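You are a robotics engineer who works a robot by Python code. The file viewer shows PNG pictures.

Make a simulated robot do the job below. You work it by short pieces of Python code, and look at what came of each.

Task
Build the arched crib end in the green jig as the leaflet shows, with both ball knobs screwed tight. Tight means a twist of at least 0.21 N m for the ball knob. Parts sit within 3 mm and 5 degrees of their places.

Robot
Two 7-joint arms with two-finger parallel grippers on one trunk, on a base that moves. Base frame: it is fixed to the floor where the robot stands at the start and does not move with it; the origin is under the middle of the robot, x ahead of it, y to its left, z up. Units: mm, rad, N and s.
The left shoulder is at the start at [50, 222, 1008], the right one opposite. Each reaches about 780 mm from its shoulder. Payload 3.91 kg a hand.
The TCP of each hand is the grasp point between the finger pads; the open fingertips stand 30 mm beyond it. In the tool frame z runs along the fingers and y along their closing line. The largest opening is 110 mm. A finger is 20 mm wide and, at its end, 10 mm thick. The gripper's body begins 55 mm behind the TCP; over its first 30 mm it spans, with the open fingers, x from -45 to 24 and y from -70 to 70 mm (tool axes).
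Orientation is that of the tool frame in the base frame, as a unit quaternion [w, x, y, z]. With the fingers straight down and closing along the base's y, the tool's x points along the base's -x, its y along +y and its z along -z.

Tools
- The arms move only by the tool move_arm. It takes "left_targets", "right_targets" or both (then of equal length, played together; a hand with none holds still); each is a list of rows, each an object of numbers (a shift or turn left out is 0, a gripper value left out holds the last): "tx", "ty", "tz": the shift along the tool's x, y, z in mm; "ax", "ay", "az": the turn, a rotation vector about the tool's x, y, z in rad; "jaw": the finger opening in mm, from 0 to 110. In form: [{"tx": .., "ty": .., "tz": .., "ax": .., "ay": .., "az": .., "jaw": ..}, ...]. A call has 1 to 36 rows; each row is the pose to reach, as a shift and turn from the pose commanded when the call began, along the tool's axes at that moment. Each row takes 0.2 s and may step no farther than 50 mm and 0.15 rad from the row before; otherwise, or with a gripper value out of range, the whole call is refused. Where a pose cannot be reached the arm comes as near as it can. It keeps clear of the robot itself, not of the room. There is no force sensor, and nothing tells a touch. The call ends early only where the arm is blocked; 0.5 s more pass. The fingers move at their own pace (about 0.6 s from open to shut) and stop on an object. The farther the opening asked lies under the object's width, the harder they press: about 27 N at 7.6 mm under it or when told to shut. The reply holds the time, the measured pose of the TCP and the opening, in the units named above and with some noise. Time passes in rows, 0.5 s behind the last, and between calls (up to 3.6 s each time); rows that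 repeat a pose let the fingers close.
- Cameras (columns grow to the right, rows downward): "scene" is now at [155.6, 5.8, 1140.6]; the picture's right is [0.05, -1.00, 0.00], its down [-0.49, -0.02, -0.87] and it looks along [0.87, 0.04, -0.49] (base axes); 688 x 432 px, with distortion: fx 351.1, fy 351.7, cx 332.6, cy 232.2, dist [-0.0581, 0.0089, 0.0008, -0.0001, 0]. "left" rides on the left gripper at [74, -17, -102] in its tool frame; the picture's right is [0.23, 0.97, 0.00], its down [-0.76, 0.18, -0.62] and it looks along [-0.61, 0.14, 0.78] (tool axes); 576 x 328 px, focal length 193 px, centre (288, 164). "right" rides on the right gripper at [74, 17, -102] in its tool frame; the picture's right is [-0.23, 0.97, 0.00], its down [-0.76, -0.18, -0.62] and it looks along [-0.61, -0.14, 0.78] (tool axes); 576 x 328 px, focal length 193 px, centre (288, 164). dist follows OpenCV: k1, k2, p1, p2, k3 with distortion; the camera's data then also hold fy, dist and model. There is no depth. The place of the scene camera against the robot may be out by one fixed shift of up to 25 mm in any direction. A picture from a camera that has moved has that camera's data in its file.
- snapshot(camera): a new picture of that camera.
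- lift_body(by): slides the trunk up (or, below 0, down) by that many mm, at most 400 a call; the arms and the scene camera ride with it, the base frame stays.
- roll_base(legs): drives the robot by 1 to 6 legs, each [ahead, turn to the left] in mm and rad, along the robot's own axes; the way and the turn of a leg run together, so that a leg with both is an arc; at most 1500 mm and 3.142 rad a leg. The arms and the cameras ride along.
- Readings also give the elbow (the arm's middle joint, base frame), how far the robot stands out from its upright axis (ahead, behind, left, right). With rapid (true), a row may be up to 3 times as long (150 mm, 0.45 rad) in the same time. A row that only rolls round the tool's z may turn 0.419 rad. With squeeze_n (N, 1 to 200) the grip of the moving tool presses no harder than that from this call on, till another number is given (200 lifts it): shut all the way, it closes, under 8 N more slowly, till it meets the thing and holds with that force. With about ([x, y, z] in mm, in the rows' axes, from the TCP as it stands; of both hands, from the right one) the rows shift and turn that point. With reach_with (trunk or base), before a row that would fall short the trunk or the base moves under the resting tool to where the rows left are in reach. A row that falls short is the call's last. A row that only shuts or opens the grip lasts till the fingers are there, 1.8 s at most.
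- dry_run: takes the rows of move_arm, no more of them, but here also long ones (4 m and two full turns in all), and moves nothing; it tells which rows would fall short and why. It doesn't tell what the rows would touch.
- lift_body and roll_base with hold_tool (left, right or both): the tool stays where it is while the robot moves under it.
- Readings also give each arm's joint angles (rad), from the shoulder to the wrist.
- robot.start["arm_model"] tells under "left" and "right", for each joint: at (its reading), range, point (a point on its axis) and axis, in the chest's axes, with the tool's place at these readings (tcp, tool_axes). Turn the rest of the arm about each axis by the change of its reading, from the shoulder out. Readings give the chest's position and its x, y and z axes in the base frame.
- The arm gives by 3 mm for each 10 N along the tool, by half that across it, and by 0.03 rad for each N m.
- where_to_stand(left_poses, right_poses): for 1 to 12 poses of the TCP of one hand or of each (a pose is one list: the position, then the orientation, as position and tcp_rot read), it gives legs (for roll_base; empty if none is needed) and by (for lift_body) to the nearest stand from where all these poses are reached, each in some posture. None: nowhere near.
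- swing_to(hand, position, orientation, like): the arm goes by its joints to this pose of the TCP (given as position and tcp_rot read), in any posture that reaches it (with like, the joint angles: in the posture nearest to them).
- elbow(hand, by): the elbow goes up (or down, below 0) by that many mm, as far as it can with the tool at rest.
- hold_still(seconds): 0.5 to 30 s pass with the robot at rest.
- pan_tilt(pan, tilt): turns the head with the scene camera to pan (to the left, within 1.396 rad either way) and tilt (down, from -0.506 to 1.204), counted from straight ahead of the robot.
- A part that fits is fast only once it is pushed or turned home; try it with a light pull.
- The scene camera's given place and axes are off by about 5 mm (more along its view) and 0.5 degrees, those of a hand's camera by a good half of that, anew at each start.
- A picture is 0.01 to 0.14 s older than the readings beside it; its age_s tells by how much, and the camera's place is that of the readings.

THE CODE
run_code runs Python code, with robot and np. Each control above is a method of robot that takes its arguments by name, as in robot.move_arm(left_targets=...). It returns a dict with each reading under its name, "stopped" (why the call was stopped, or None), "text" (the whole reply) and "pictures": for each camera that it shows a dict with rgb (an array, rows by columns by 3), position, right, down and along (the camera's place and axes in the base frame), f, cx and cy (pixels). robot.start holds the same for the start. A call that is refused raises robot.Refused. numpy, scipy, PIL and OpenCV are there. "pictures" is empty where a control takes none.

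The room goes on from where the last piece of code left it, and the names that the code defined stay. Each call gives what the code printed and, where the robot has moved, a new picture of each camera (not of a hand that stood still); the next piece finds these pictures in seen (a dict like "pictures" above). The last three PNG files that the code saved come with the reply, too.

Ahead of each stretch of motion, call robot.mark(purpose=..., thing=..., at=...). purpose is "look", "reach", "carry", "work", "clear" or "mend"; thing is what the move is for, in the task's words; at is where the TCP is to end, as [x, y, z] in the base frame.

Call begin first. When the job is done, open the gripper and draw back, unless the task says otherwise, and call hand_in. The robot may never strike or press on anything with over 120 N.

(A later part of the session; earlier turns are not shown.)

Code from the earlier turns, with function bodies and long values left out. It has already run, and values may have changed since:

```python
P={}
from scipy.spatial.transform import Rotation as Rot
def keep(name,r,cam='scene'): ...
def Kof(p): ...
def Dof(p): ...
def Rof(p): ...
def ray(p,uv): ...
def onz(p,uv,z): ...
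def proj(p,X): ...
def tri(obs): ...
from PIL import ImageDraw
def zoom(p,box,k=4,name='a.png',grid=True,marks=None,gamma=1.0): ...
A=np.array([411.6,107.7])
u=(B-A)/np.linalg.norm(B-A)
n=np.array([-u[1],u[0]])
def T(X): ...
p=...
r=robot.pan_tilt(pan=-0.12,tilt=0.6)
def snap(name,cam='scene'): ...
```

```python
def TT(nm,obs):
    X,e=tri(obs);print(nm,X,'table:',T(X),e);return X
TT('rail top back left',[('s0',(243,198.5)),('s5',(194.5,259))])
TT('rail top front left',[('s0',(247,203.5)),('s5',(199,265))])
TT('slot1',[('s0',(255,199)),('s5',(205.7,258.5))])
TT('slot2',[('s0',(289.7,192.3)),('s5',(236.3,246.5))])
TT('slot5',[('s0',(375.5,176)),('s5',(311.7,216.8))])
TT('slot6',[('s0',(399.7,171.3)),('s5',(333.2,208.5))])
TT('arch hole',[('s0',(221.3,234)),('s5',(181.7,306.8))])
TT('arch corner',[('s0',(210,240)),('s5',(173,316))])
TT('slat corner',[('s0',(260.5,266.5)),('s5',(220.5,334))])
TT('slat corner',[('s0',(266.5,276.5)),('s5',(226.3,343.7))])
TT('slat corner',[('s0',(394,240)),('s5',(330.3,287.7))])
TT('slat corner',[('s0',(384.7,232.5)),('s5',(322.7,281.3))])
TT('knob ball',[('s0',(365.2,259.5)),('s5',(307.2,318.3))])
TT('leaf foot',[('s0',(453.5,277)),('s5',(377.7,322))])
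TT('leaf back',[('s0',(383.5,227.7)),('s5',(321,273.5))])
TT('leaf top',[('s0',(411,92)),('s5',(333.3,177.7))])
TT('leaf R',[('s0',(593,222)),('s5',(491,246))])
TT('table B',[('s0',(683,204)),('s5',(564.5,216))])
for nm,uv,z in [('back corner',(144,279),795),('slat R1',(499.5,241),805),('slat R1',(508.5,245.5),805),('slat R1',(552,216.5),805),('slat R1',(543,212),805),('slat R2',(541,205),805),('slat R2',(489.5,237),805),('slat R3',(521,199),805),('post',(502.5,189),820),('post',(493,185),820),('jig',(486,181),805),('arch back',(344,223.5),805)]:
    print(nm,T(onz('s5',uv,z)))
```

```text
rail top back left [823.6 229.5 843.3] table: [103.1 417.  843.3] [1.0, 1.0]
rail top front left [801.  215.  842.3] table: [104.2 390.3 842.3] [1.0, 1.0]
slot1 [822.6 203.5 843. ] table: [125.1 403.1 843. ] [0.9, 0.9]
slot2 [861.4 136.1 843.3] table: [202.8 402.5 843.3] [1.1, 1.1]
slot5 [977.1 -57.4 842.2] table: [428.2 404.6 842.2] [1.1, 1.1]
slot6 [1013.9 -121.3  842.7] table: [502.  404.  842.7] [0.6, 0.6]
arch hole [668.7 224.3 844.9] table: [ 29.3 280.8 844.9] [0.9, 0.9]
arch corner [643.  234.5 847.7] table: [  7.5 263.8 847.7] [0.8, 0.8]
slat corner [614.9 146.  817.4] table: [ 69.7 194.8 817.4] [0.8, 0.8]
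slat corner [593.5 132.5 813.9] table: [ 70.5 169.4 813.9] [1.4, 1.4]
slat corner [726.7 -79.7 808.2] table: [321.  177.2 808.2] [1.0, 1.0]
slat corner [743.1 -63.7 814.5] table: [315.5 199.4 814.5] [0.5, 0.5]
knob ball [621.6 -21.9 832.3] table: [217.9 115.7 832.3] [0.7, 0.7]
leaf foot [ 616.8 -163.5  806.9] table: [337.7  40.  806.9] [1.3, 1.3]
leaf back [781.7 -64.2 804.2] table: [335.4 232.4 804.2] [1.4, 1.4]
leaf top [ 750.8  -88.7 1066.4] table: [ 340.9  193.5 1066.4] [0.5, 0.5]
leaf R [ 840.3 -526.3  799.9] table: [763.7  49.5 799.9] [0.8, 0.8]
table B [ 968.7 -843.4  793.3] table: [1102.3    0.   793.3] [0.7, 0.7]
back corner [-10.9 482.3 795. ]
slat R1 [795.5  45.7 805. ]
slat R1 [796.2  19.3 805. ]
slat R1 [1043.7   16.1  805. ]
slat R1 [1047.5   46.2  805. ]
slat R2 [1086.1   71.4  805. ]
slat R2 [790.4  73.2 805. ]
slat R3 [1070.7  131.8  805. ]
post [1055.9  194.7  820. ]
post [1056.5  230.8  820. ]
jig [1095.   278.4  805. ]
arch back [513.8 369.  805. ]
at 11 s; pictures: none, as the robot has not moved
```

```python
print(tri([('s3',(355,305)),('s4',(418,320))]))
print(tri([('s3',(320,327)),('s4',(377,320))]))
print(tri([('s3',(242,383)),('s4',(283,320))]))
for uv in [(155,197),(237,157),(295,129),(380,91),(462,52)]:
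    print('wall',T(onz('s4',uv,0)))
for uv in [(146,213),(200,147),(266,60)]:
    print('wall',T(onz('s3',uv,0)))
print('leg',T(onz('s4',(300,256),0)),T(onz('s4',(310,248),0)),T(onz('s4',(533,126),0)),T(onz('s4',(524,117),0)))
print('corner',tri([('s4',(232,66)),('s3',(27,188)),('s0',(251,391))]))
AM=robot.start['arm_model']
def fk(hand,q,full=False):
    m=AM[hand];R=np.eye(3);t=np.zeros(3);pts=[];axs=[]
    for i in range(7):
        p=R@np.array(m['point'][i])+t;a=R@np.array(m['axis'][i]);a/=np.linalg.norm(a)
        pts.append(p);axs.append(a)
        Ri=Rot.from_rotvec(a*(q[i]-m['at'][i])).as_matrix()
        R=Ri@R;t=Ri@(t-p)+p
    tcp=R@np.array(m['tcp'])+t;Rt=R@np.array(m['tool_axes']).T
    return (tcp,Rt,np.array(pts),np.array(axs)) if full else (tcp,Rt)
np.set_printoptions(precision=2,suppress=True)
for h in ['left','right']:
    print(fk(h,np.zeros(7),True))
```

```text
(array([ 187.1, -149.4,  453.6]), [1.9, 1.9])
(array([184.2, -74.1, 487. ]), [2.9, 2.9])
(array([198.8,  97.7, 366.6]), [2.0, 2.0])
wall [-315.   470.4    0. ]
wall [  0.5 471.    0. ]
wall [239.2 472.6   0. ]
wall [615.4 465.9   0. ]
wall [1038.4  473.5    0. ]
wall [190.9 484.2   0. ]
wall [509.2 471.7   0. ]
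wall [1027.2  480.2    0. ]
leg [19.7 26.9  0. ] [60.5 34.3  0. ] [1035.1   32.8    0. ] [1033.6   82.5    0. ]
corner (array([397.1, 104.7, 806. ]), [1.2, 2.2, 2.4])
(array([  50.24,  222.15, -775.63]), array([[-1., -0.,  0.],
       [-0.,  1., -0.],
       [-0., -0., -1.]]), array([[  50.  ,  157.8 ,    0.  ],
       [  50.  ,  222.2 ,    0.  ],
       [  49.98,  222.28,  -89.3 ],
       [  70.07,  222.25, -297.66],
       [  50.15,  222.25, -389.76],
       [  50.17,  222.21, -585.63],
       [  50.19,  222.23, -640.63]]), array([[ 0., -1.,  0.],
       [ 1.,  0., -0.],
       [-0.,  0.,  1.],
       [-0., -1.,  0.],
       [-0.,  0.,  1.],
       [ 0., -1.,  0.],
       [-0.,  0.,  1.]]))
(array([  50.02, -222.28, -775.6 ]), array([[-1., -0.,  0.],
       [-0.,  1., -0.],
       [-0., -0., -1.]]), array([[  50.  , -157.8 ,    0.  ],
       [  50.  , -222.2 ,    0.  ],
       [  50.  , -222.22,  -89.35],
       [  70.02, -222.27, -297.61],
       [  50.02, -222.27, -389.79],
       [  50.  , -222.26, -585.6 ],
       [  50.01, -222.26, -640.6 ]]), array([[ 0., -1.,  0.],
       [-1.,  0., -0.],
       [ 0., -0., -1.],
       [ 0., -1., -0.],
       [ 0.,  0., -1.],
       [ 0., -1.,  0.],
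       [ 0., -0., -1.]]))
at 11 s; pictures: none, as the robot has not moved
```

```python
def T2W(uu,nn,z=0): 
    xy=A+uu*u+nn*n; return np.array([xy[0],xy[1],z])
def sim(legs,x=0.2,y=4.0,h=0.002):
    for d,a in legs:
        for i in range(200):
            h+=a/400;x+=d/200*np.cos(h);y+=d/200*np.sin(h);h+=a/400
    return T(np.array([x,y,0]))[:2],h
legs=[[90,-1.043],[470,0],[255,1.571]]
print(sim(legs))
for uv in [(65,72),(78,50),(95,0),(0,10)]: print(T(onz('r5',uv,100)))
robot.mark(purpose='reach',thing='bottom rail and green jig (stand at the table)',at=list(T2W(767,160,1277)))
r=robot.roll_base(legs=legs)
print(r['text'])
r=robot.pan_tilt(pan=0,tilt=0.9)
```

```text
(array([ 588.44, -202.23]), 0.529999999999996)
[1370.74 -966.95  100.  ]
[1174.57 -942.77  100.  ]
[ 853.59 -941.01  100.  ]
[ 1254.74 -1266.38   100.  ]
t: 20.2
left_position: [775.6, -191.1, 1237.6]
left_tcp_rot: [0.0, -0.255, 0.967, 0.0]
left_finger_gap: 109.9
left_joint angles: [1.904, 0.749, -1.304, 1.885, -1.161, 1.948, -1.892]
left_elbow: [565.0, -25.7, 1314.3]
right_position: [938.9, -495.9, 1275.7]
right_tcp_rot: [0.0, -0.254, 0.967, -0.001]
right_finger_gap: 110.1
right_joint angles: [2.014, 0.771, -1.312, 1.826, -1.077, 2.009, -1.932]
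right_elbow: [961.4, -752.0, 1335.3]
trunk travel left (down, up): [-476.0, 7.0]
robot x, y, heading: [536.5, -516.3, 0.515]
stands out: [413.0, 293.0, 476.0, 483.0]
chest position: [535.9, -515.1, 1234.3]
chest axes: [[0.8706, 0.492, 0.0001], [-0.492, 0.8706, 0.0002], [0.0, -0.0003, 1.0]]
head pan, tilt: [-0.122, 0.6]
cut short: leg 3
at 21 s; pictures: scene, right, left
```

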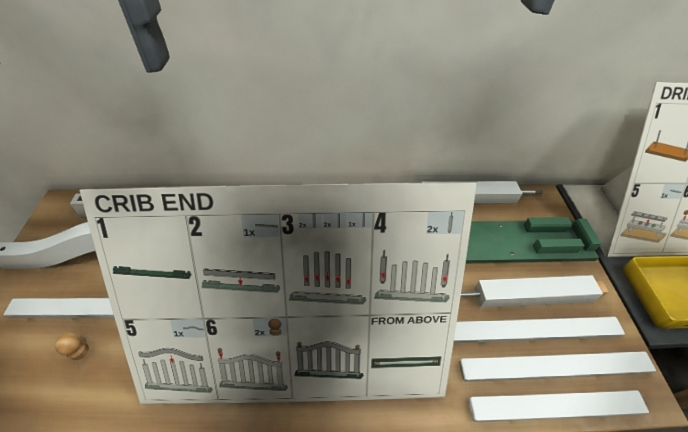

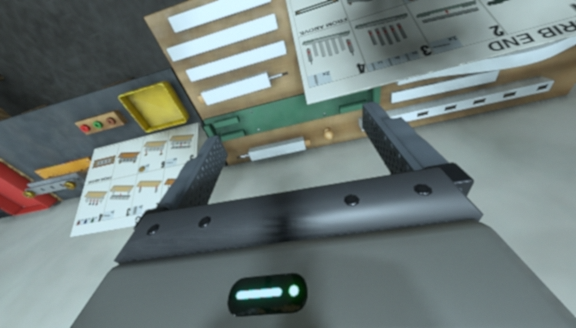

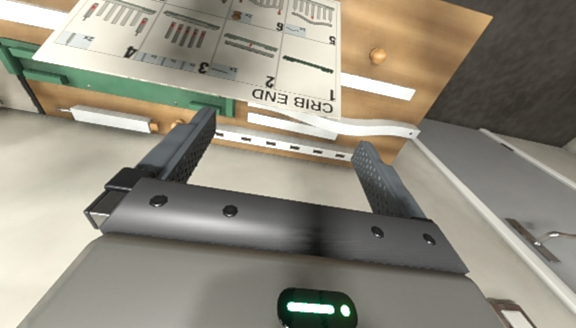

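```python
snap('s6');snap('l6','left');snap('r6','right')
print(T(np.array([536.5,-516.3,0])))
zoom('s6',(80,180,480,410),4,'a.png',grid=False)
zoom('s6',(430,160,688,432),5,'b.png')
r=robot.pan_tilt(pan=0,tilt=1.2)
snap('s7')
zoom('s7',(0,0,688,432),2,'c.png',gamma=0.7)
```

```text
[ 601.57 -207.58    0.  ]
at 23 s; pictures: scene, a.png, b.png, c.png
```

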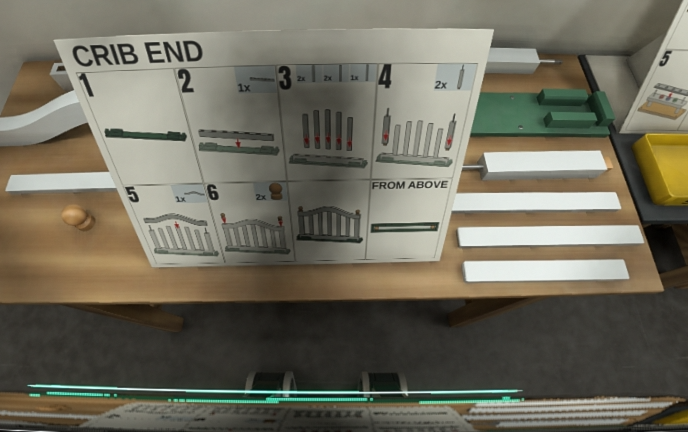

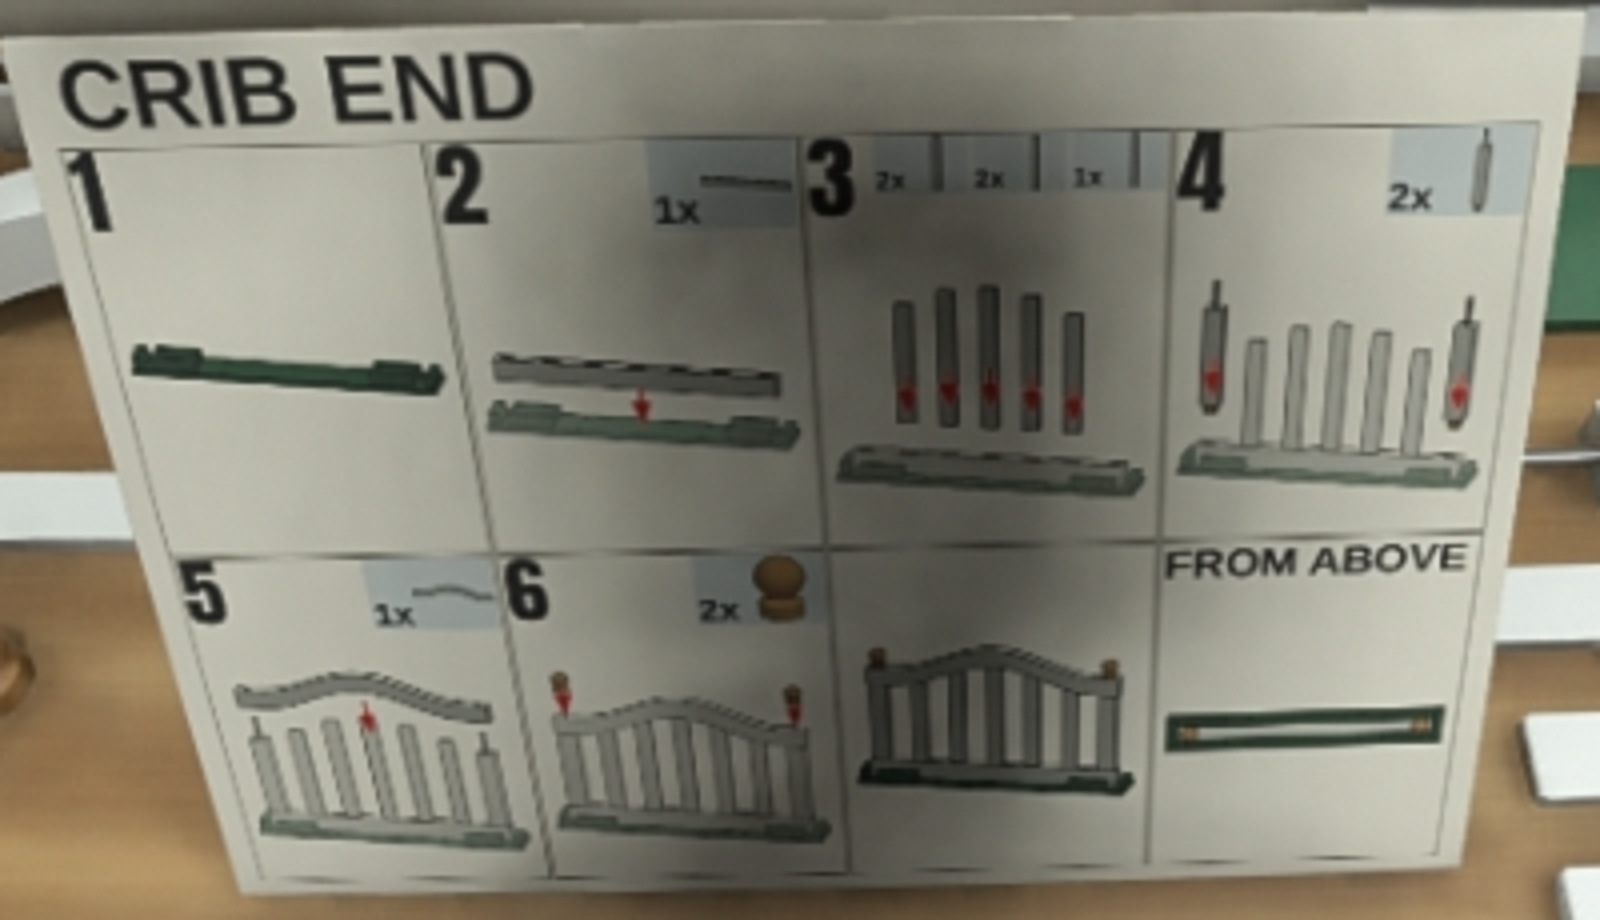

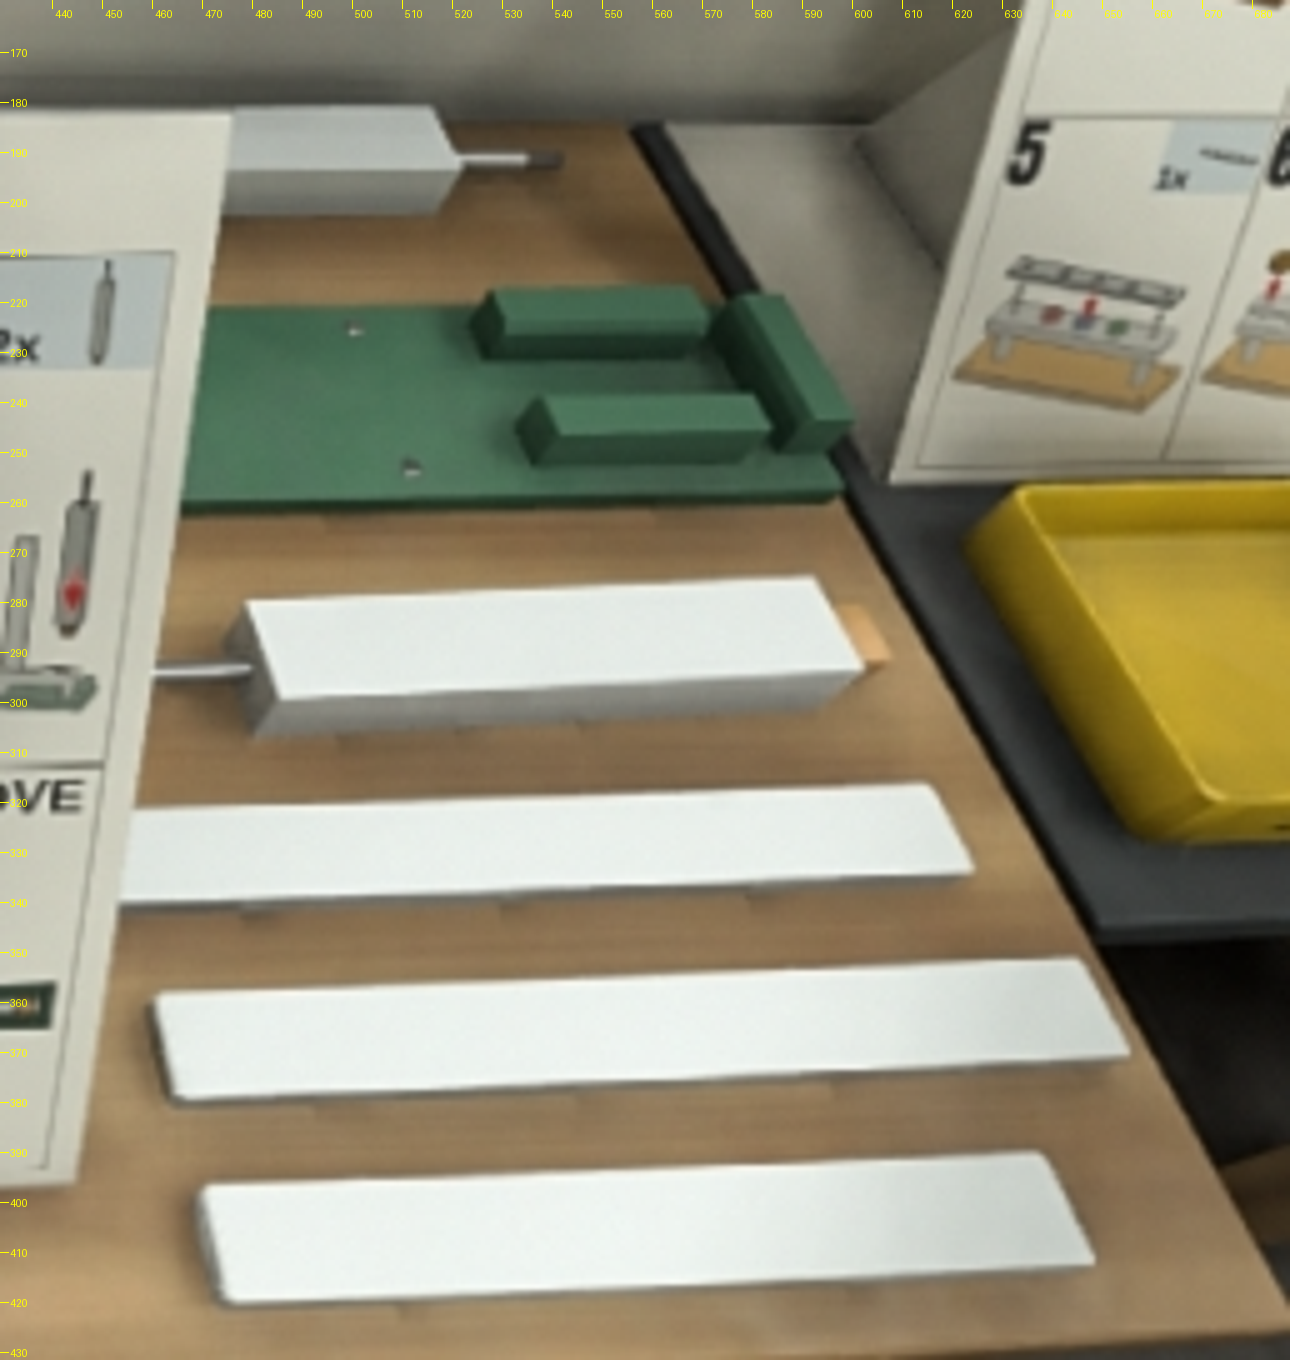

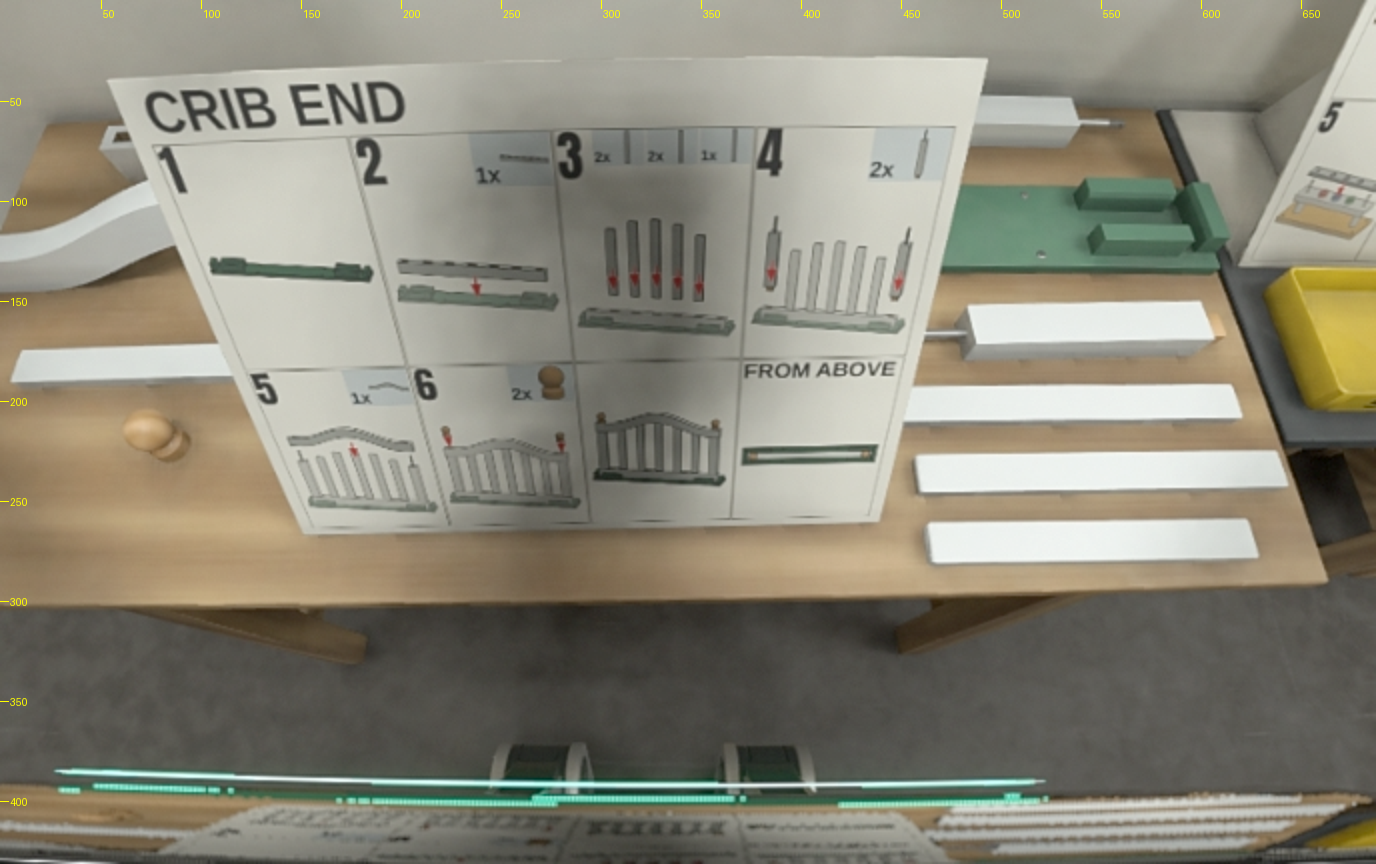

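```python
zoom('r6',(140,0,400,180),6,'a.png')
zoom('r6',(340,0,576,160),6,'b.png')
zoom('l6',(0,0,460,190),3,'c.png')
```

```text
at 23 s; pictures: a.png, b.png, c.png
```

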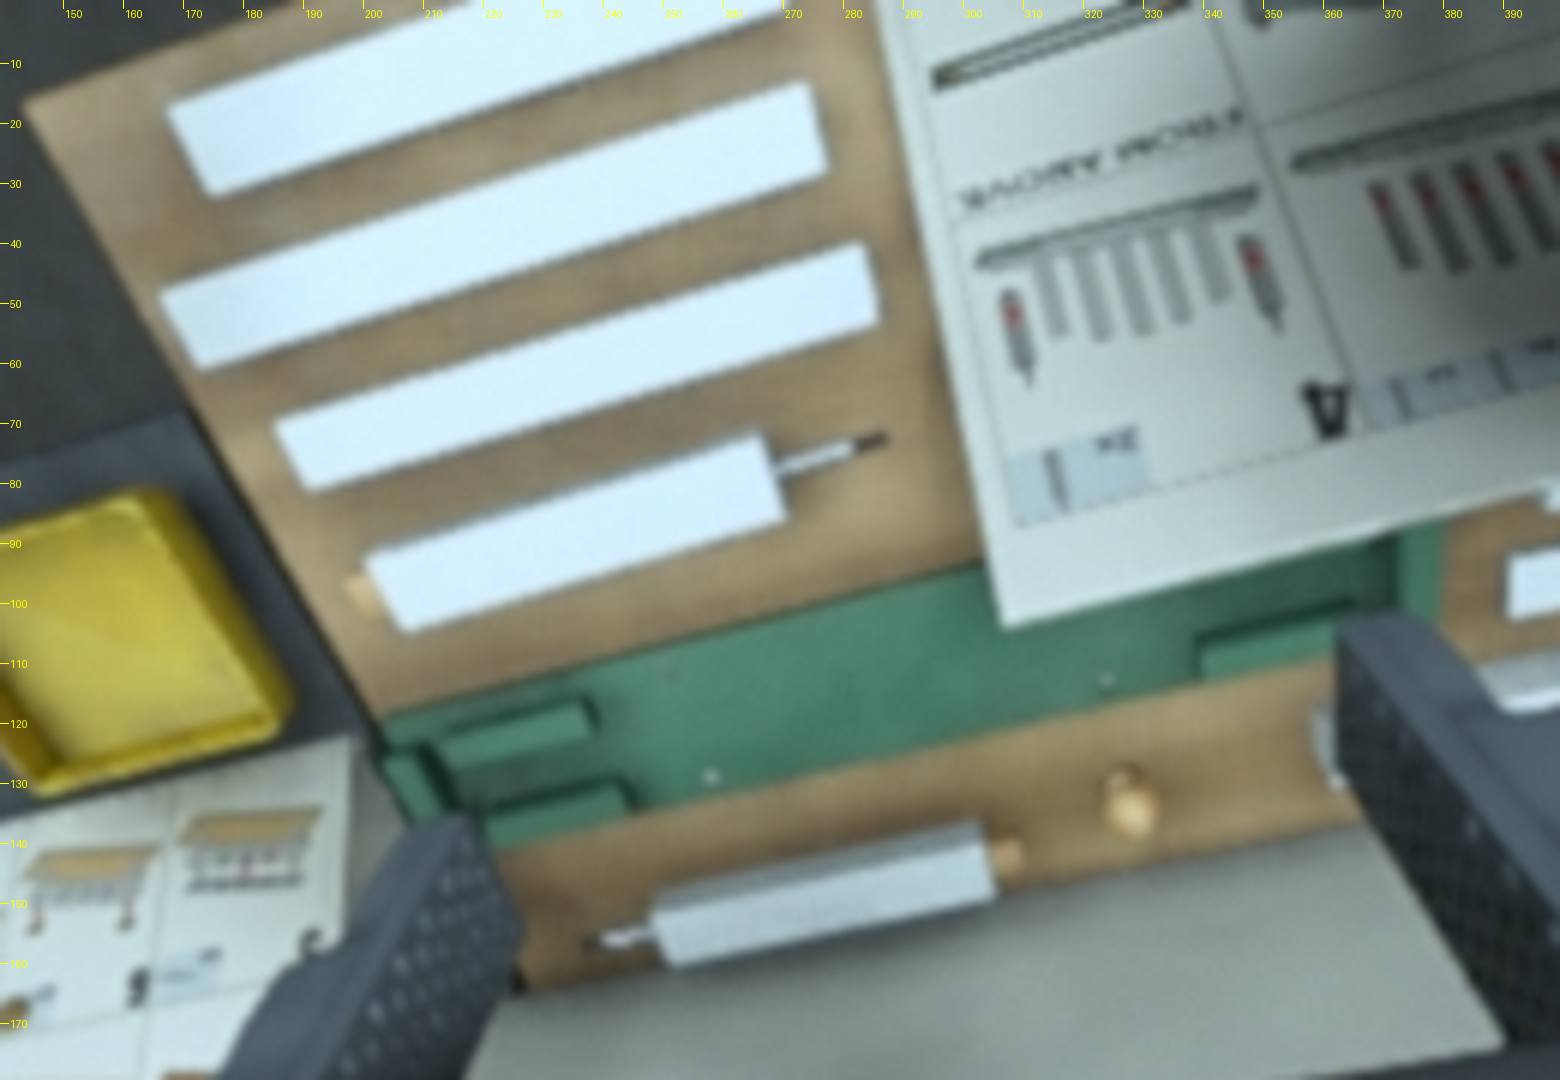

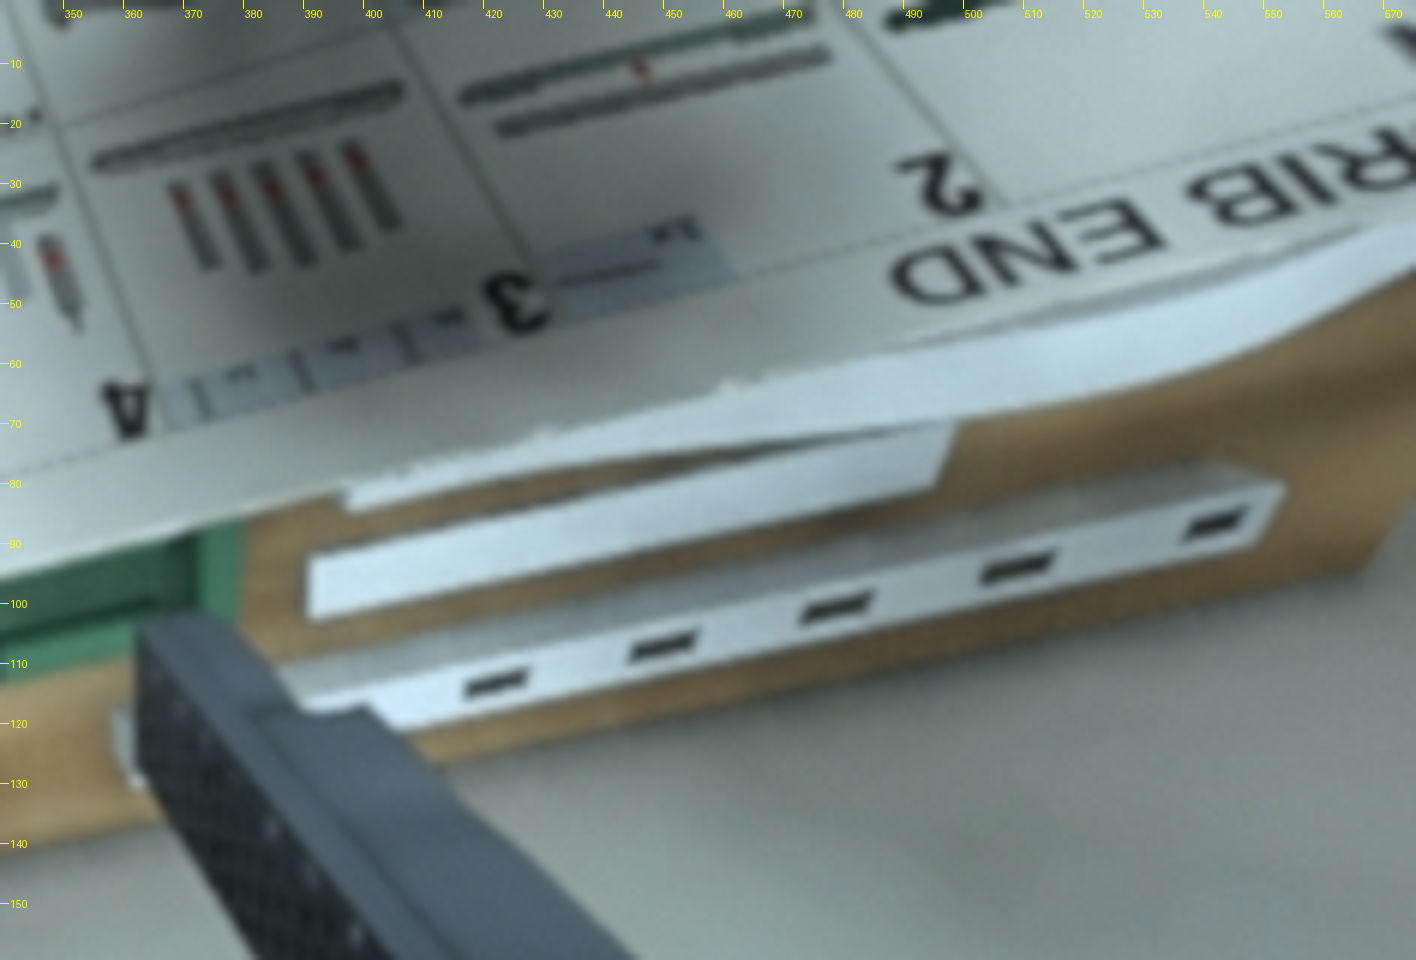

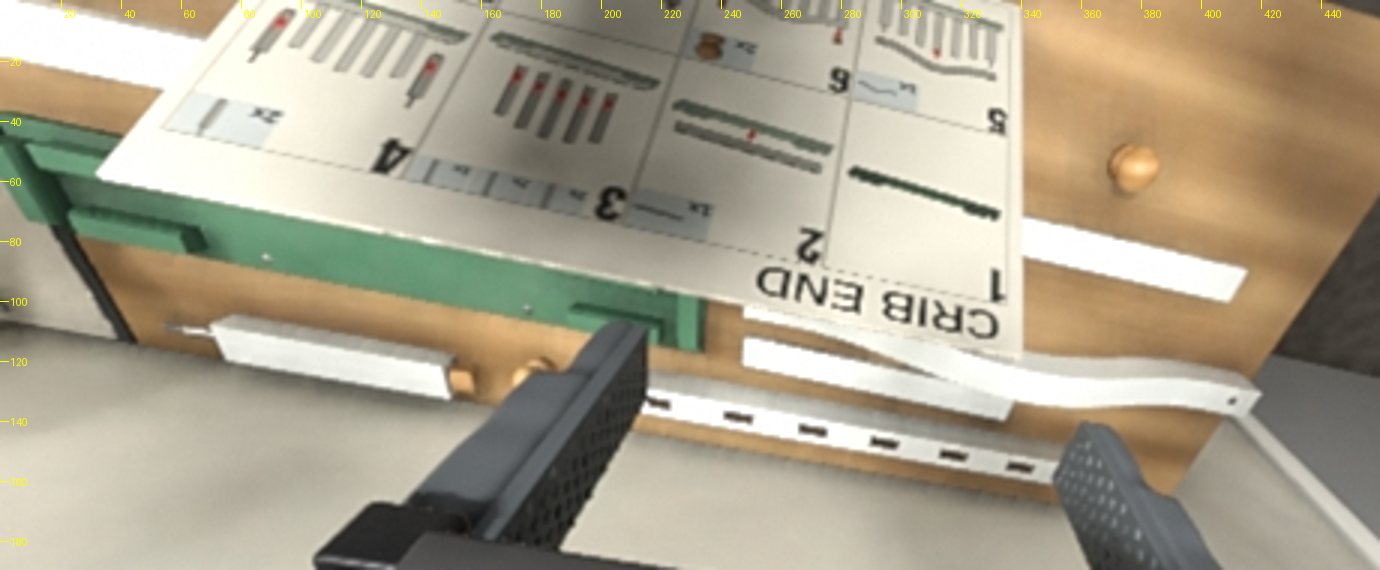

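```python
RW=np.array([[u[0],n[0],0],[u[1],n[1],0],[0,0,1.]]); OW=np.array([A[0],A[1],0.])
def toT(X): return (np.array(X,float)-OW)@RW
def toW(X): return RW@np.array(X,float)+OW
def q2R(q): return Rot.from_quat([q[1],q[2],q[3],q[0]]).as_matrix()
def R2q(R):
    q=Rot.from_matrix(R).as_quat(); return [q[3],q[0],q[1],q[2]]
r=robot.snapshot(camera='left')
print(r.keys()); print(r['text']); print(repr(r['left_tcp_rot']),repr(r['left_position']))
p=r['pictures']['left']
for k in ['position','right','down','along']: print(k,[float(x) for x in p[k]])
zoom('s7',(440,30,688,300),5,'a.png')
zoom('l6',(0,20,250,150),6,'b.png')
zoom('l6',(200,30,450,190),6,'c.png')
```

```text
dict_keys(['stopped', 'text', 'taken', 'pictures'])
taken
Traceback (most recent call last):
  File "code14", line 9, in <module>
    print(r.keys()); print(r['text']); print(repr(r['left_tcp_rot']),repr(r['left_position']))
                                                  ~^^^^^^^^^^^^^^^^
KeyError: 'left_tcp_rot'
at 23 s; pictures: none, as the robot has not moved
```

```python
print(r['taken'])
for i in range(3):
    p=robot.snapshot(camera='left')['pictures']['left']
    print([[float(x) for x in p[k]] for k in ['position','right','down','along']], np.abs(p['rgb'].astype(int)-P['l6']['rgb']).mean())
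zoom('s7',(440,30,688,300),5,'a.png')
zoom('l6',(0,20,250,150),6,'b.png')
zoom('l6',(200,30,450,190),6,'c.png')
```

```text
[[718.5, -242.1, 1339.6], [-0.6783, 0.7348, -0.001], [0.5739, 0.5305, 0.6238], [0.4589, 0.4225, -0.7816]] 8.058489653906955
[[718.5, -242.1, 1339.6], [-0.6783, 0.7348, -0.001], [0.5739, 0.5305, 0.6238], [0.4589, 0.4225, -0.7816]] 3.2746919461382116
[[718.5, -242.1, 1339.6], [-0.6783, 0.7348, -0.001], [0.5739, 0.5305, 0.6238], [0.4589, 0.4225, -0.7816]] 4.025039521228545
at 23 s; pictures: a.png, b.png, c.png
```

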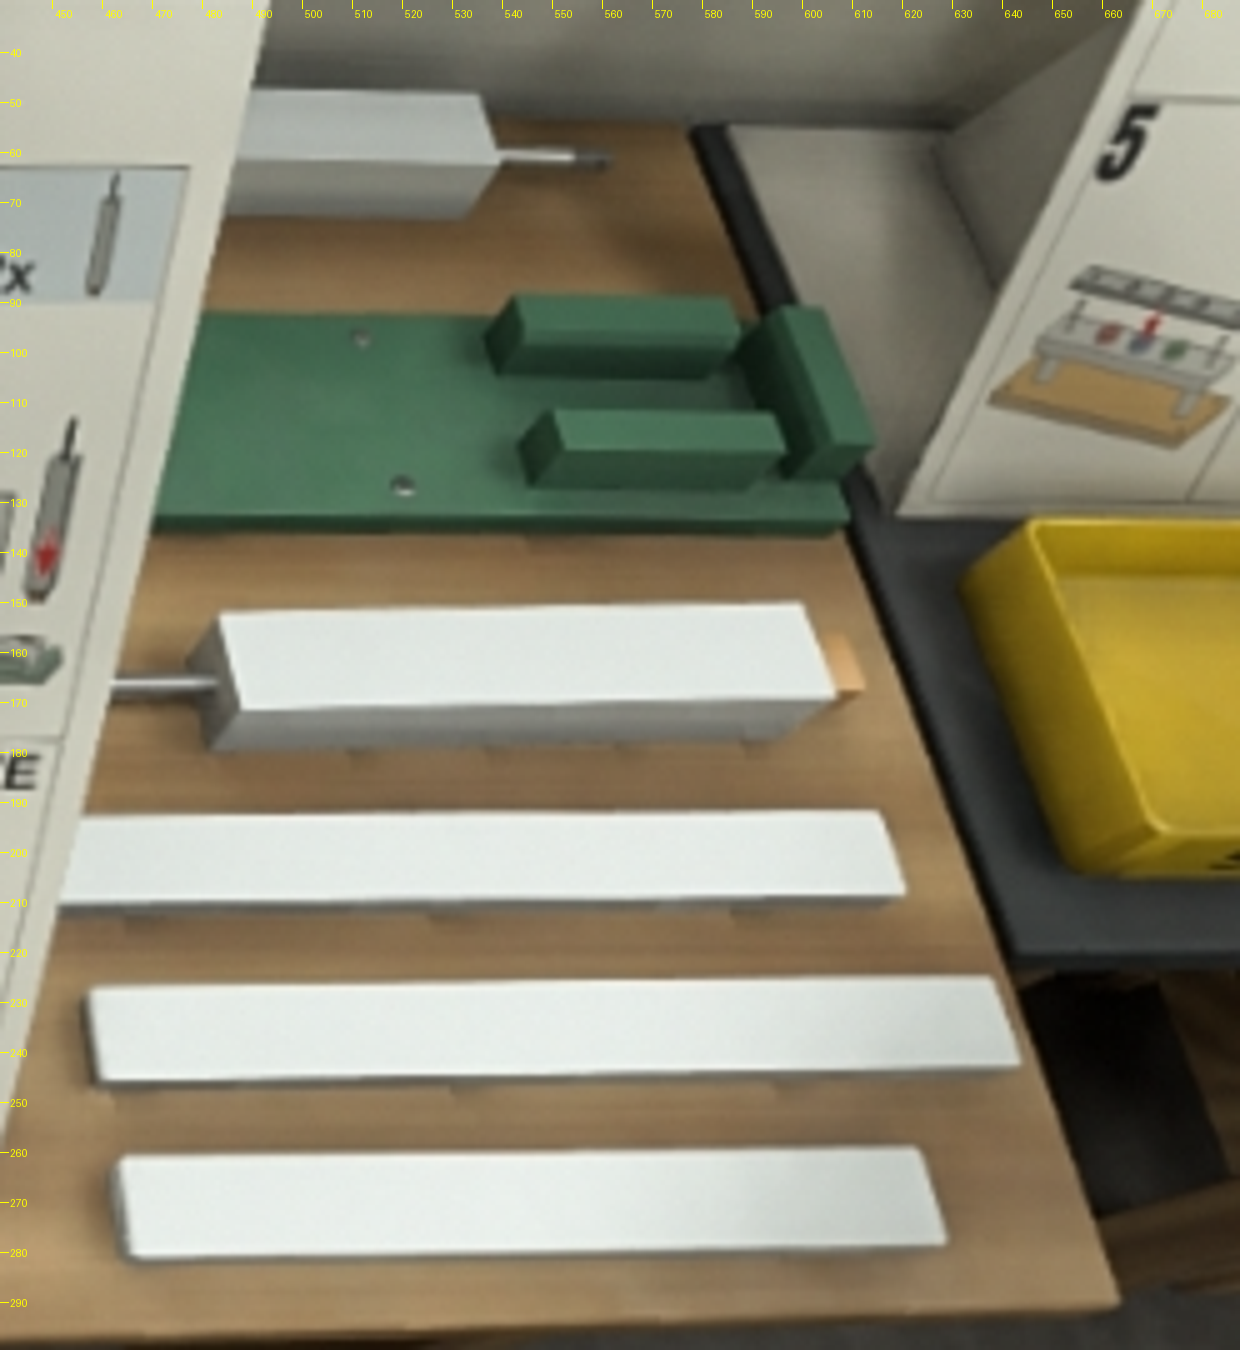

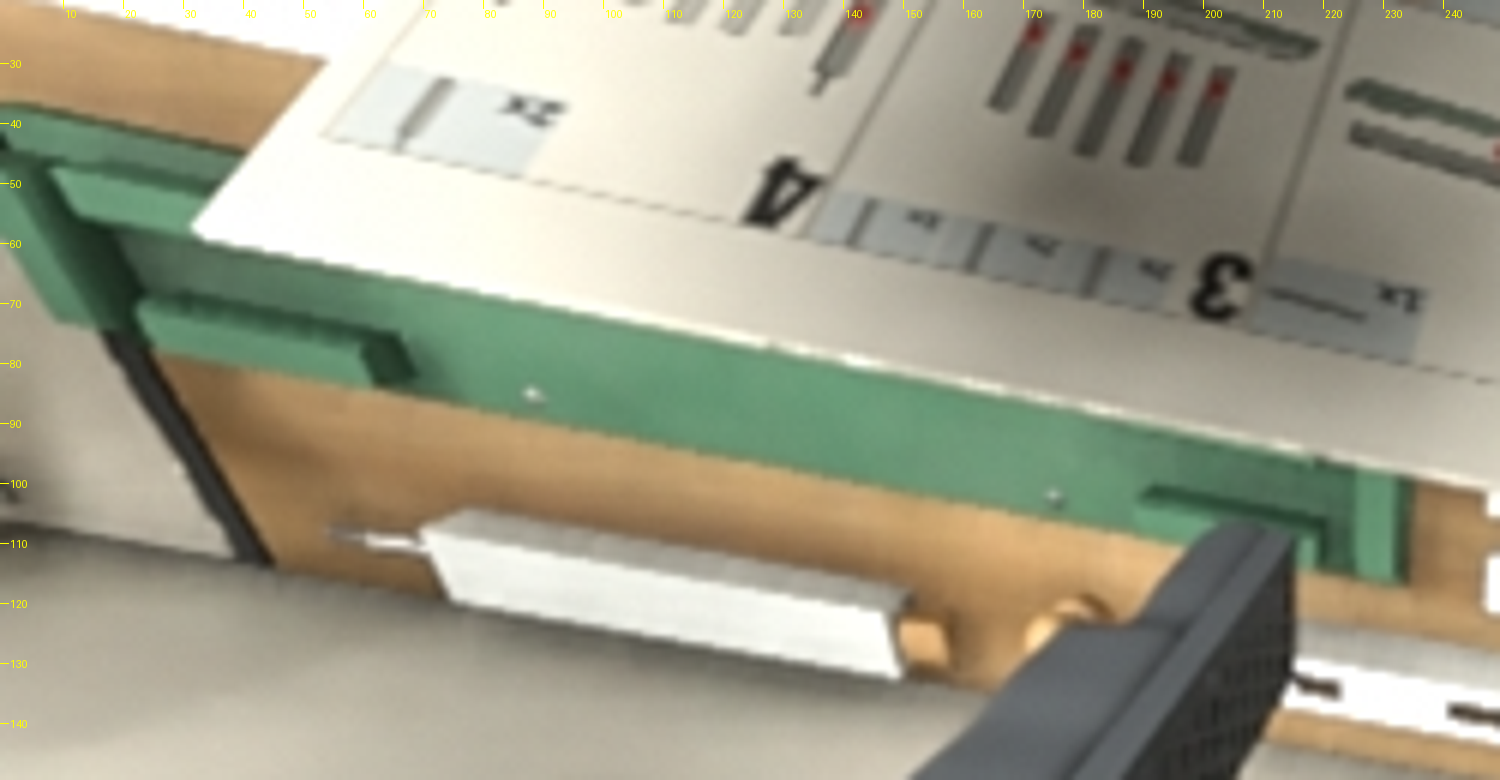

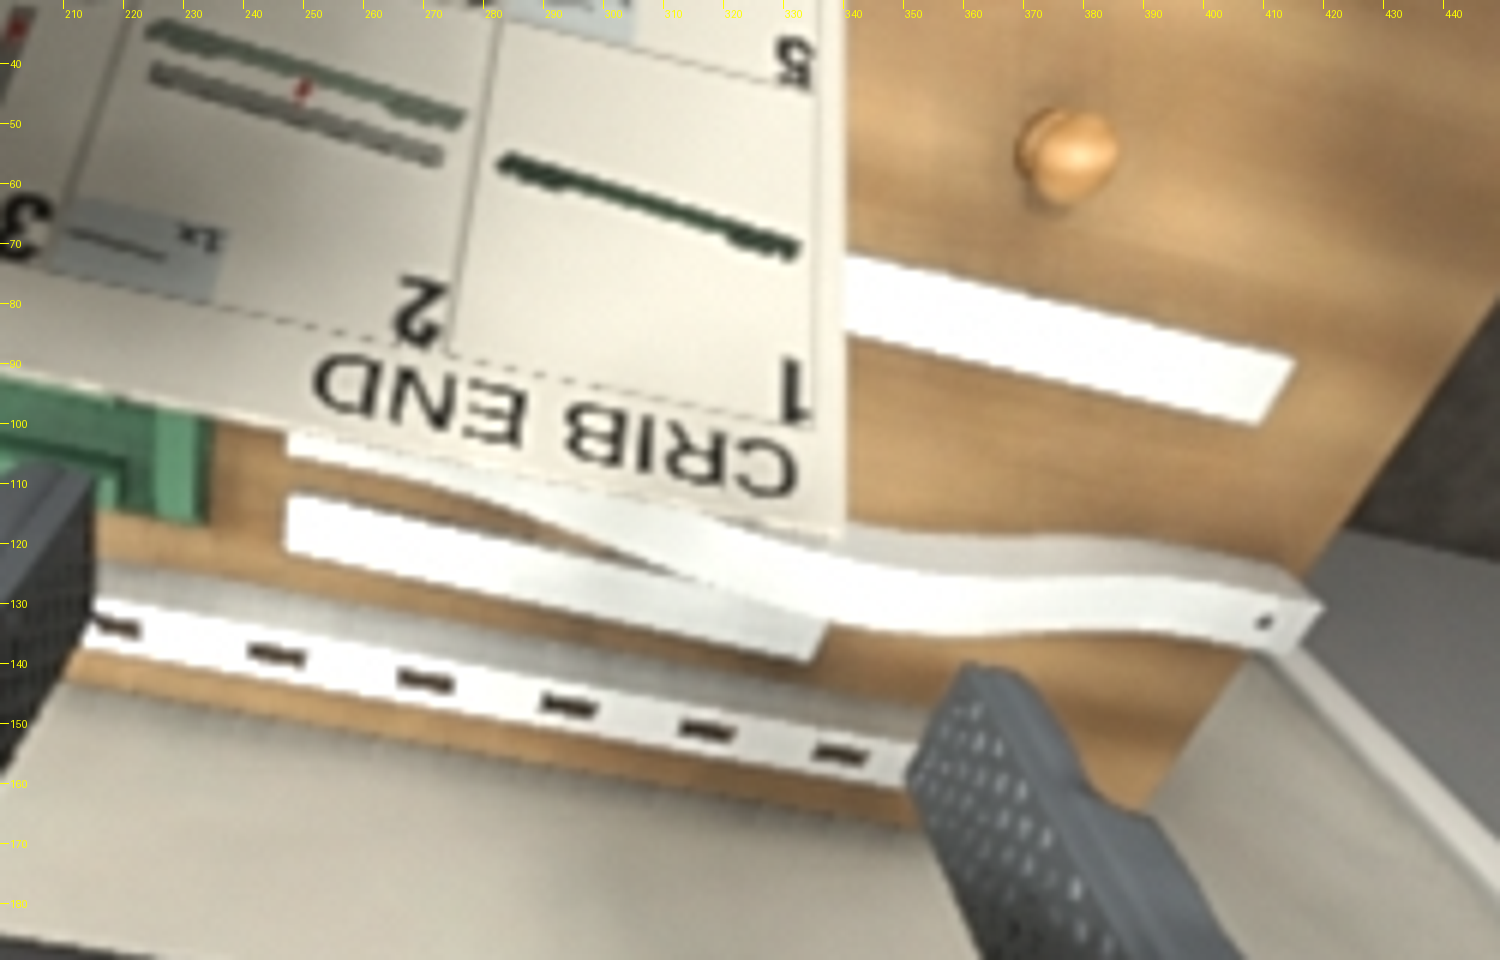

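```python
from scipy.optimize import least_squares
CAMOF={}
for k in P: CAMOF[k]={'s':'scene','l':'left','r':'right'}[k[0]]
OBS={
's7':{'R1bl':(463.3,260.9),'R1br':(623.1,258.9),'R1fr':(628.9,278.1),'R1fl':(465.7,281.1),'R2bl':(457.3,227.3),'R2br':(637.7,224.7),'R2fr':(643.9,242.7),'R2fl':(459.7,245.5),'R3br':(615.3,191.5),'R3fr':(620.7,208.3),'P1bl':(483.3,152.1),'P1br':(599.7,149.7),'P1fr':(607.1,168.9),'P1fl':(487.7,171.5),'P2br':(535.3,48.1),'P2fr':(539.9,62.1),'scFR':(520.1,126.7),'scBR':(511.7,97.1),'tabB':(663.5,290.3),'tabBR':(576.9,53.9),'lfR':(493,28.5),'lfL':(53,39),'knob1':(73.5,214.5),'L1bl':(10,175),'L1fl':(5,191)},
's6':{'R1bl':(469.7,396.7),'R1br':(637.9,389.9),'R1fr':(648.7,412.1),'R1fl':(474.7,419.9),'R2bl':(460.5,358.5),'R2br':(645.3,350.9),'R2fr':(655.7,370.3),'R2fl':(464.5,379.3),'R3br':(615.5,316.1),'R3fr':(624.3,333.9),'P1bl':(478.5,279.7),'P1br':(592.3,274.5),'P1fr':(602.5,293.1),'P1fl':(485.3,299.3),'P2br':(515.7,180.5),'P2fr':(522.5,193.3),'scFR':(511.7,252.9),'scBR':(500.1,224.9),'lfR':(475.7,182),'lfL':(80.5,189)},
'r6':{'R1fr':(167,17.2),'R1br':(174.7,32.3),'R2fr':(166,48.3),'R2br':(173,61.3),'R2fl':(273.8,12.8),'R2bl':(277.7,28),'R3fr':(185,70.3),'R3br':(191.2,81.7),'R3fl':(283.3,39.7),'R3bl':(286.3,53.2),'P1fr':(200.2,92.2),'P1br':(207.5,105.2),'P1fl':(266.2,71.5),'P1bl':(270.8,86),'P2fr':(247.8,151.2),'P2br':(251.5,160.8),'P2fl':(303,139.3),'P2bl':(305.7,149),'scFR':(251.2,111.7),'scBR':(258,129),'scBL':(323.8,113),'knob2':(328,134.5),'tabB':(142.8,16.7),'lfR':(306.7,104.3),'L2fr':(390.8,92.3),'L2br':(390.8,103),'L2bl':(495.2,80.3),'sl1':(541.8,86.8),'sl2':(509,94.2),'sl3':(478.8,100.7),'sl4':(450,107.2),'sl5':(422.2,113.5),'railfl':(554,80.2),'railbl':(548.5,90.3),'tabBL':(566.7,94),'archbr':(397.2,85)},
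'l6':{'scBR':(88.3,85.2),'scBL':(175,102.3),'P2fr':(69.2,107.7),'P2br':(74.8,119.5),'P2fl':(147.7,121.8),'P2bl':(150.2,132.8),'lfR':(31.2,58.2),'tabBR':(45.3,114),'lfL':(340.5,119.7),'knob1':(378.3,55.5),'L1fl':(415.7,89.3),'L1bl':(409.2,100.5),'L2fr':(247.2,111.7),'L2br':(246.8,121.3),'L2bl':(334.7,139.8),'archhl':(410.2,133),'archfl':(420.5,130.7),'archbr':(247.3,105.3),'sl6':(245.5,138.8),'sl5':(270.3,143.2),'sl4':(294.3,147.2),'sl3':(317.2,151.2),'sl2':(339.5,155.2)},
's0':{'railbl':(243,198.5),'railfl':(247,203.5),'sl1':(255,199),'sl2':(289.7,192.3),'sl5':(375.5,176),'sl6':(399.7,171.3),'archhl':(221.3,234),'archfl':(210,240),'L1bl':(260.5,266.5),'L1fl':(266.5,276.5),'L1fr':(394,240),'L1br':(384.7,232.5),'knob1':(365.2,259.5),'lfL':(411,92),'tabB':(683,204),'archhr':(426.5,188.7)},
's5':{'railbl':(194.5,259),'railfl':(199,265),'sl1':(205.7,258.5),'sl2':(236.3,246.5),'sl3':(263.5,236),'sl4':(288.8,225.8),'sl5':(311.7,216.8),'sl6':(333.2,208.5),'archhl':(181.7,306.8),'archfl':(173,316),'L1bl':(220.5,334),'L1fl':(226.3,343.7),'L1fr':(330.3,287.7),'L1br':(322.7,281.3),'knob1':(307.2,318.3),'lfL':(333.3,177.7),'tabB':(564.5,216),'tabBL':(144,279),'R1bl':(499.5,241),'R1fl':(508.5,245.5),'R1fr':(552,216.5),'R1br':(543,212),'R2fr':(541,205),'R3fr':(521,199),'P1fr':(502.5,189),'P1br':(493,185),'L2br':(344,223.5)}}
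HEAD={k:(0.002 if int(k[1])<=5 else 0.515) for k in P}
def campose(k,cal,extra=None):
    p=P[k];R=RW.T@Rof(p);o=toT(p['position']);c=cal[CAMOF[k]]
    o=o+R@c[:3];R2=R@Rot.from_rotvec(c[3:6]).as_matrix()
    if CAMOF[k]=='scene': o=o+RW.T@Rot.from_rotvec([0,0,HEAD.get(k,0.515)]).as_matrix()@c[6:9]
    if extra is not None:
        Re=Rot.from_rotvec([0,0,extra[2]]).as_matrix();c0=np.array([600,-200,0.])
        o=Re@(o-c0)+c0+np.array([extra[0],extra[1],0]);R2=Re@R2
    return o,R2
def pj(p,o,R,X):
    c=(np.atleast_2d(X)-o)@R; x=c[:,0]/c[:,2];y=c[:,1]/c[:,2]
    if 'dist' in p:
        k1,k2,p1,p2,k3=p['dist'];r2=x*x+y*y;f=1+k1*r2+k2*r2*r2+k3*r2**3
        x,y=x*f+2*p1*x*y+p2*(r2+2*x*x),y*f+p1*(r2+2*y*y)+2*p2*x*y
    return np.stack([p['f']*x+p['cx'],p.get('fy',p['f'])*y+p['cy']],1)
cnt={}
for k in OBS:
    for nm in OBS[k]: cnt.setdefault(nm,[]).append(k)
names=[nm for nm in cnt if len(cnt[nm])>=2]
X0=np.array([toT(tri([(k,OBS[k][nm]) for k in cnt[nm]])[0]) for nm in names])
def unpack(x): return {'scene':x[:9],'left':x[9:15],'right':x[15:21]},x[21:24],x[24:].reshape(-1,3)
sig=np.array([3,3,5,.006,.006,.006,10,10,10]+[1.7,1.7,2.5,.003,.003,.003]*2+[5,5,.005])
def res(x):
    cal,ex,X=unpack(x);out=[x[:24]/sig]
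    for k in OBS:
        o,R=campose(k,cal,ex if k in('s0','s5') else None)
        nn=[nm for nm in OBS[k] if nm in names]
        out.append(((pj(P[k],o,R,X[[names.index(a) for a in nn]])-np.array([OBS[k][a] for a in nn]))/0.5).ravel())
    return np.concatenate(out)
sol=least_squares(res,np.concatenate([np.zeros(24),X0.ravel()]),loss='soft_l1',x_scale='jac')
CAL,ex,X=unpack(sol.x)
np.set_printoptions(precision=4,suppress=True);print(CAL,ex,np.sqrt(np.mean(res(sol.x)[24:]**2))*.5)
np.set_printoptions(precision=1,suppress=True)
PT=dict(zip(names,X))
for nm in sorted(names): print(nm,PT[nm],len(cnt[nm]))
```

```text
{'scene': array([ -1.2516,  -1.463 ,  -0.0528,   0.0044,   0.0033,  -0.0041,
         8.9139,  -9.6782, -10.9067]), 'left': array([ 0.3455, -0.3191, -0.5002, -0.0003,  0.0045, -0.0007]), 'right': array([ 0.0614,  0.1475, -0.3923, -0.007 , -0.0012,  0.0027])} [-5.0347  3.2837 -0.0009] 0.21635617482754285
L1bl [ 81.3 206.6 806.2] 4
L1br [326.7 207.8 807.2] 2
L1fl [ 81.5 177.2 805.3] 4
L1fr [332.4 185.7 800.7] 2
L2bl [238.2 373.4 806.3] 2
L2br [519.7 370.2 805.2] 3
L2fr [521.2 338.7 804.2] 2
P1bl [857.7 228.4 821.2] 3
P1br [1056.8  233.8  822.8] 4
P1fl [856.3 189.5 826.1] 3
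P1fr [1056.6  196.7  823.8] 4
P2bl [802.3 465.1 818.6] 2
P2br [1003.9  464.5  821. ] 4
P2fl [804.1 428.9 814. ] 2
P2fr [1003.2  426.9  821.4] 4
R1bl [805.1  53.  802.4] 3
R1br [1050.9   51.8  805.6] 4
R1fl [803.9  23.3 803.9] 3
R1fr [1051.1   22.2  805.1] 4
R2bl [803.2 105.8 804.1] 3
R2br [1095.8  107.8  803.5] 3
R2fl [802.5  76.2 804.3] 3
R2fr [1094.    77.4  805.3] 4
R3br [1077.3  166.7  803. ] 3
R3fr [1074.6  135.4  805.4] 4
archbr [518.9 307.4 834.2] 2
archfl [ 18.2 272.5 838.7] 3
archhl [ 40.  287.9 836.8] 3
knob1 [228.5 123.7 824.9] 4
lfL [ 348.5  199.9 1060.5] 5
lfR [ 768.7  207.2 1059.2] 4
railbl [113.4 422.5 836.9] 3
railfl [114.2 394.9 836.6] 3
scBL [721.8 354.4 805.2] 2
scBR [940.5 356.5 806.1] 4
scFR [943.6 294.1 802.5] 3
sl1 [135.4 408.3 836.7] 3
sl2 [213.5 409.2 836.4] 4
sl3 [288.4 409.9 835.7] 3
sl4 [363.8 410.3 836.8] 3
sl5 [439.1 411.7 836.5] 4
sl6 [514.3 412.7 836.5] 3
tabB [1113.8    6.   791.5] 4
tabBL [  1.  477.8 794.3] 2
tabBR [1109.8  482.2  794.7] 2
at 23 s; pictures: none, as the robot has not moved
```

```python
S0=robot.start
RtR=RW.T@q2R(S0['right_tcp_rot']);tR=toT(S0['right_position'])
RtL=RW.T@q2R(S0['left_tcp_rot']);tL=toT(S0['left_position'])
def box_edges(lo,hi):
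    c=np.array([[x,y,z] for x in(lo[0],hi[0]) for y in(lo[1],hi[1]) for z in(lo[2],hi[2])],float)
    return [(c[i],c[j]) for i in range(8) for j in range(i+1,8) if bin(i^j).count('1')==1]
def overlay(k,edges,box,kk=4,name='a.png',pose=None,gamma=1.0,col=(255,0,0)):
    im=zoom(k,box,kk,None,gamma=gamma);d=ImageDraw.Draw(im)
    o,R=pose if pose is not None else campose(k,CAL)
    for a,b in edges:
        X=np.linspace(a,b,12)
        X=X[((X-o)@R)[:,2]>10]
        if len(X)<2: continue
        uv=(pj(P[k],o,R,X)-np.array(box[:2])+.5)*kk
        d.line([tuple(x) for x in uv],fill=col)
    im.save(name)
def tooledges(t,R,gap=110):
    E=box_edges([-10,gap/2,-5],[10,gap/2+10,30])+box_edges([-10,-gap/2-10,-5],[10,-gap/2,30])+box_edges([-45,-70,-85],[24,70,-55])
    return [(t+R@a,t+R@b) for a,b in E]
overlay('s1',tooledges(tR,RtR),(50,0,350,270),4,'a.png',gamma=0.7)
overlay('r0',tooledges(tR,RtR),(90,80,510,300),3,'b.png',gamma=0.7)
overlay('l0',tooledges(tL,RtL),(70,80,490,300),3,'c.png',gamma=0.7)
```

```text
at 23 s; pictures: a.png, b.png, c.png
```

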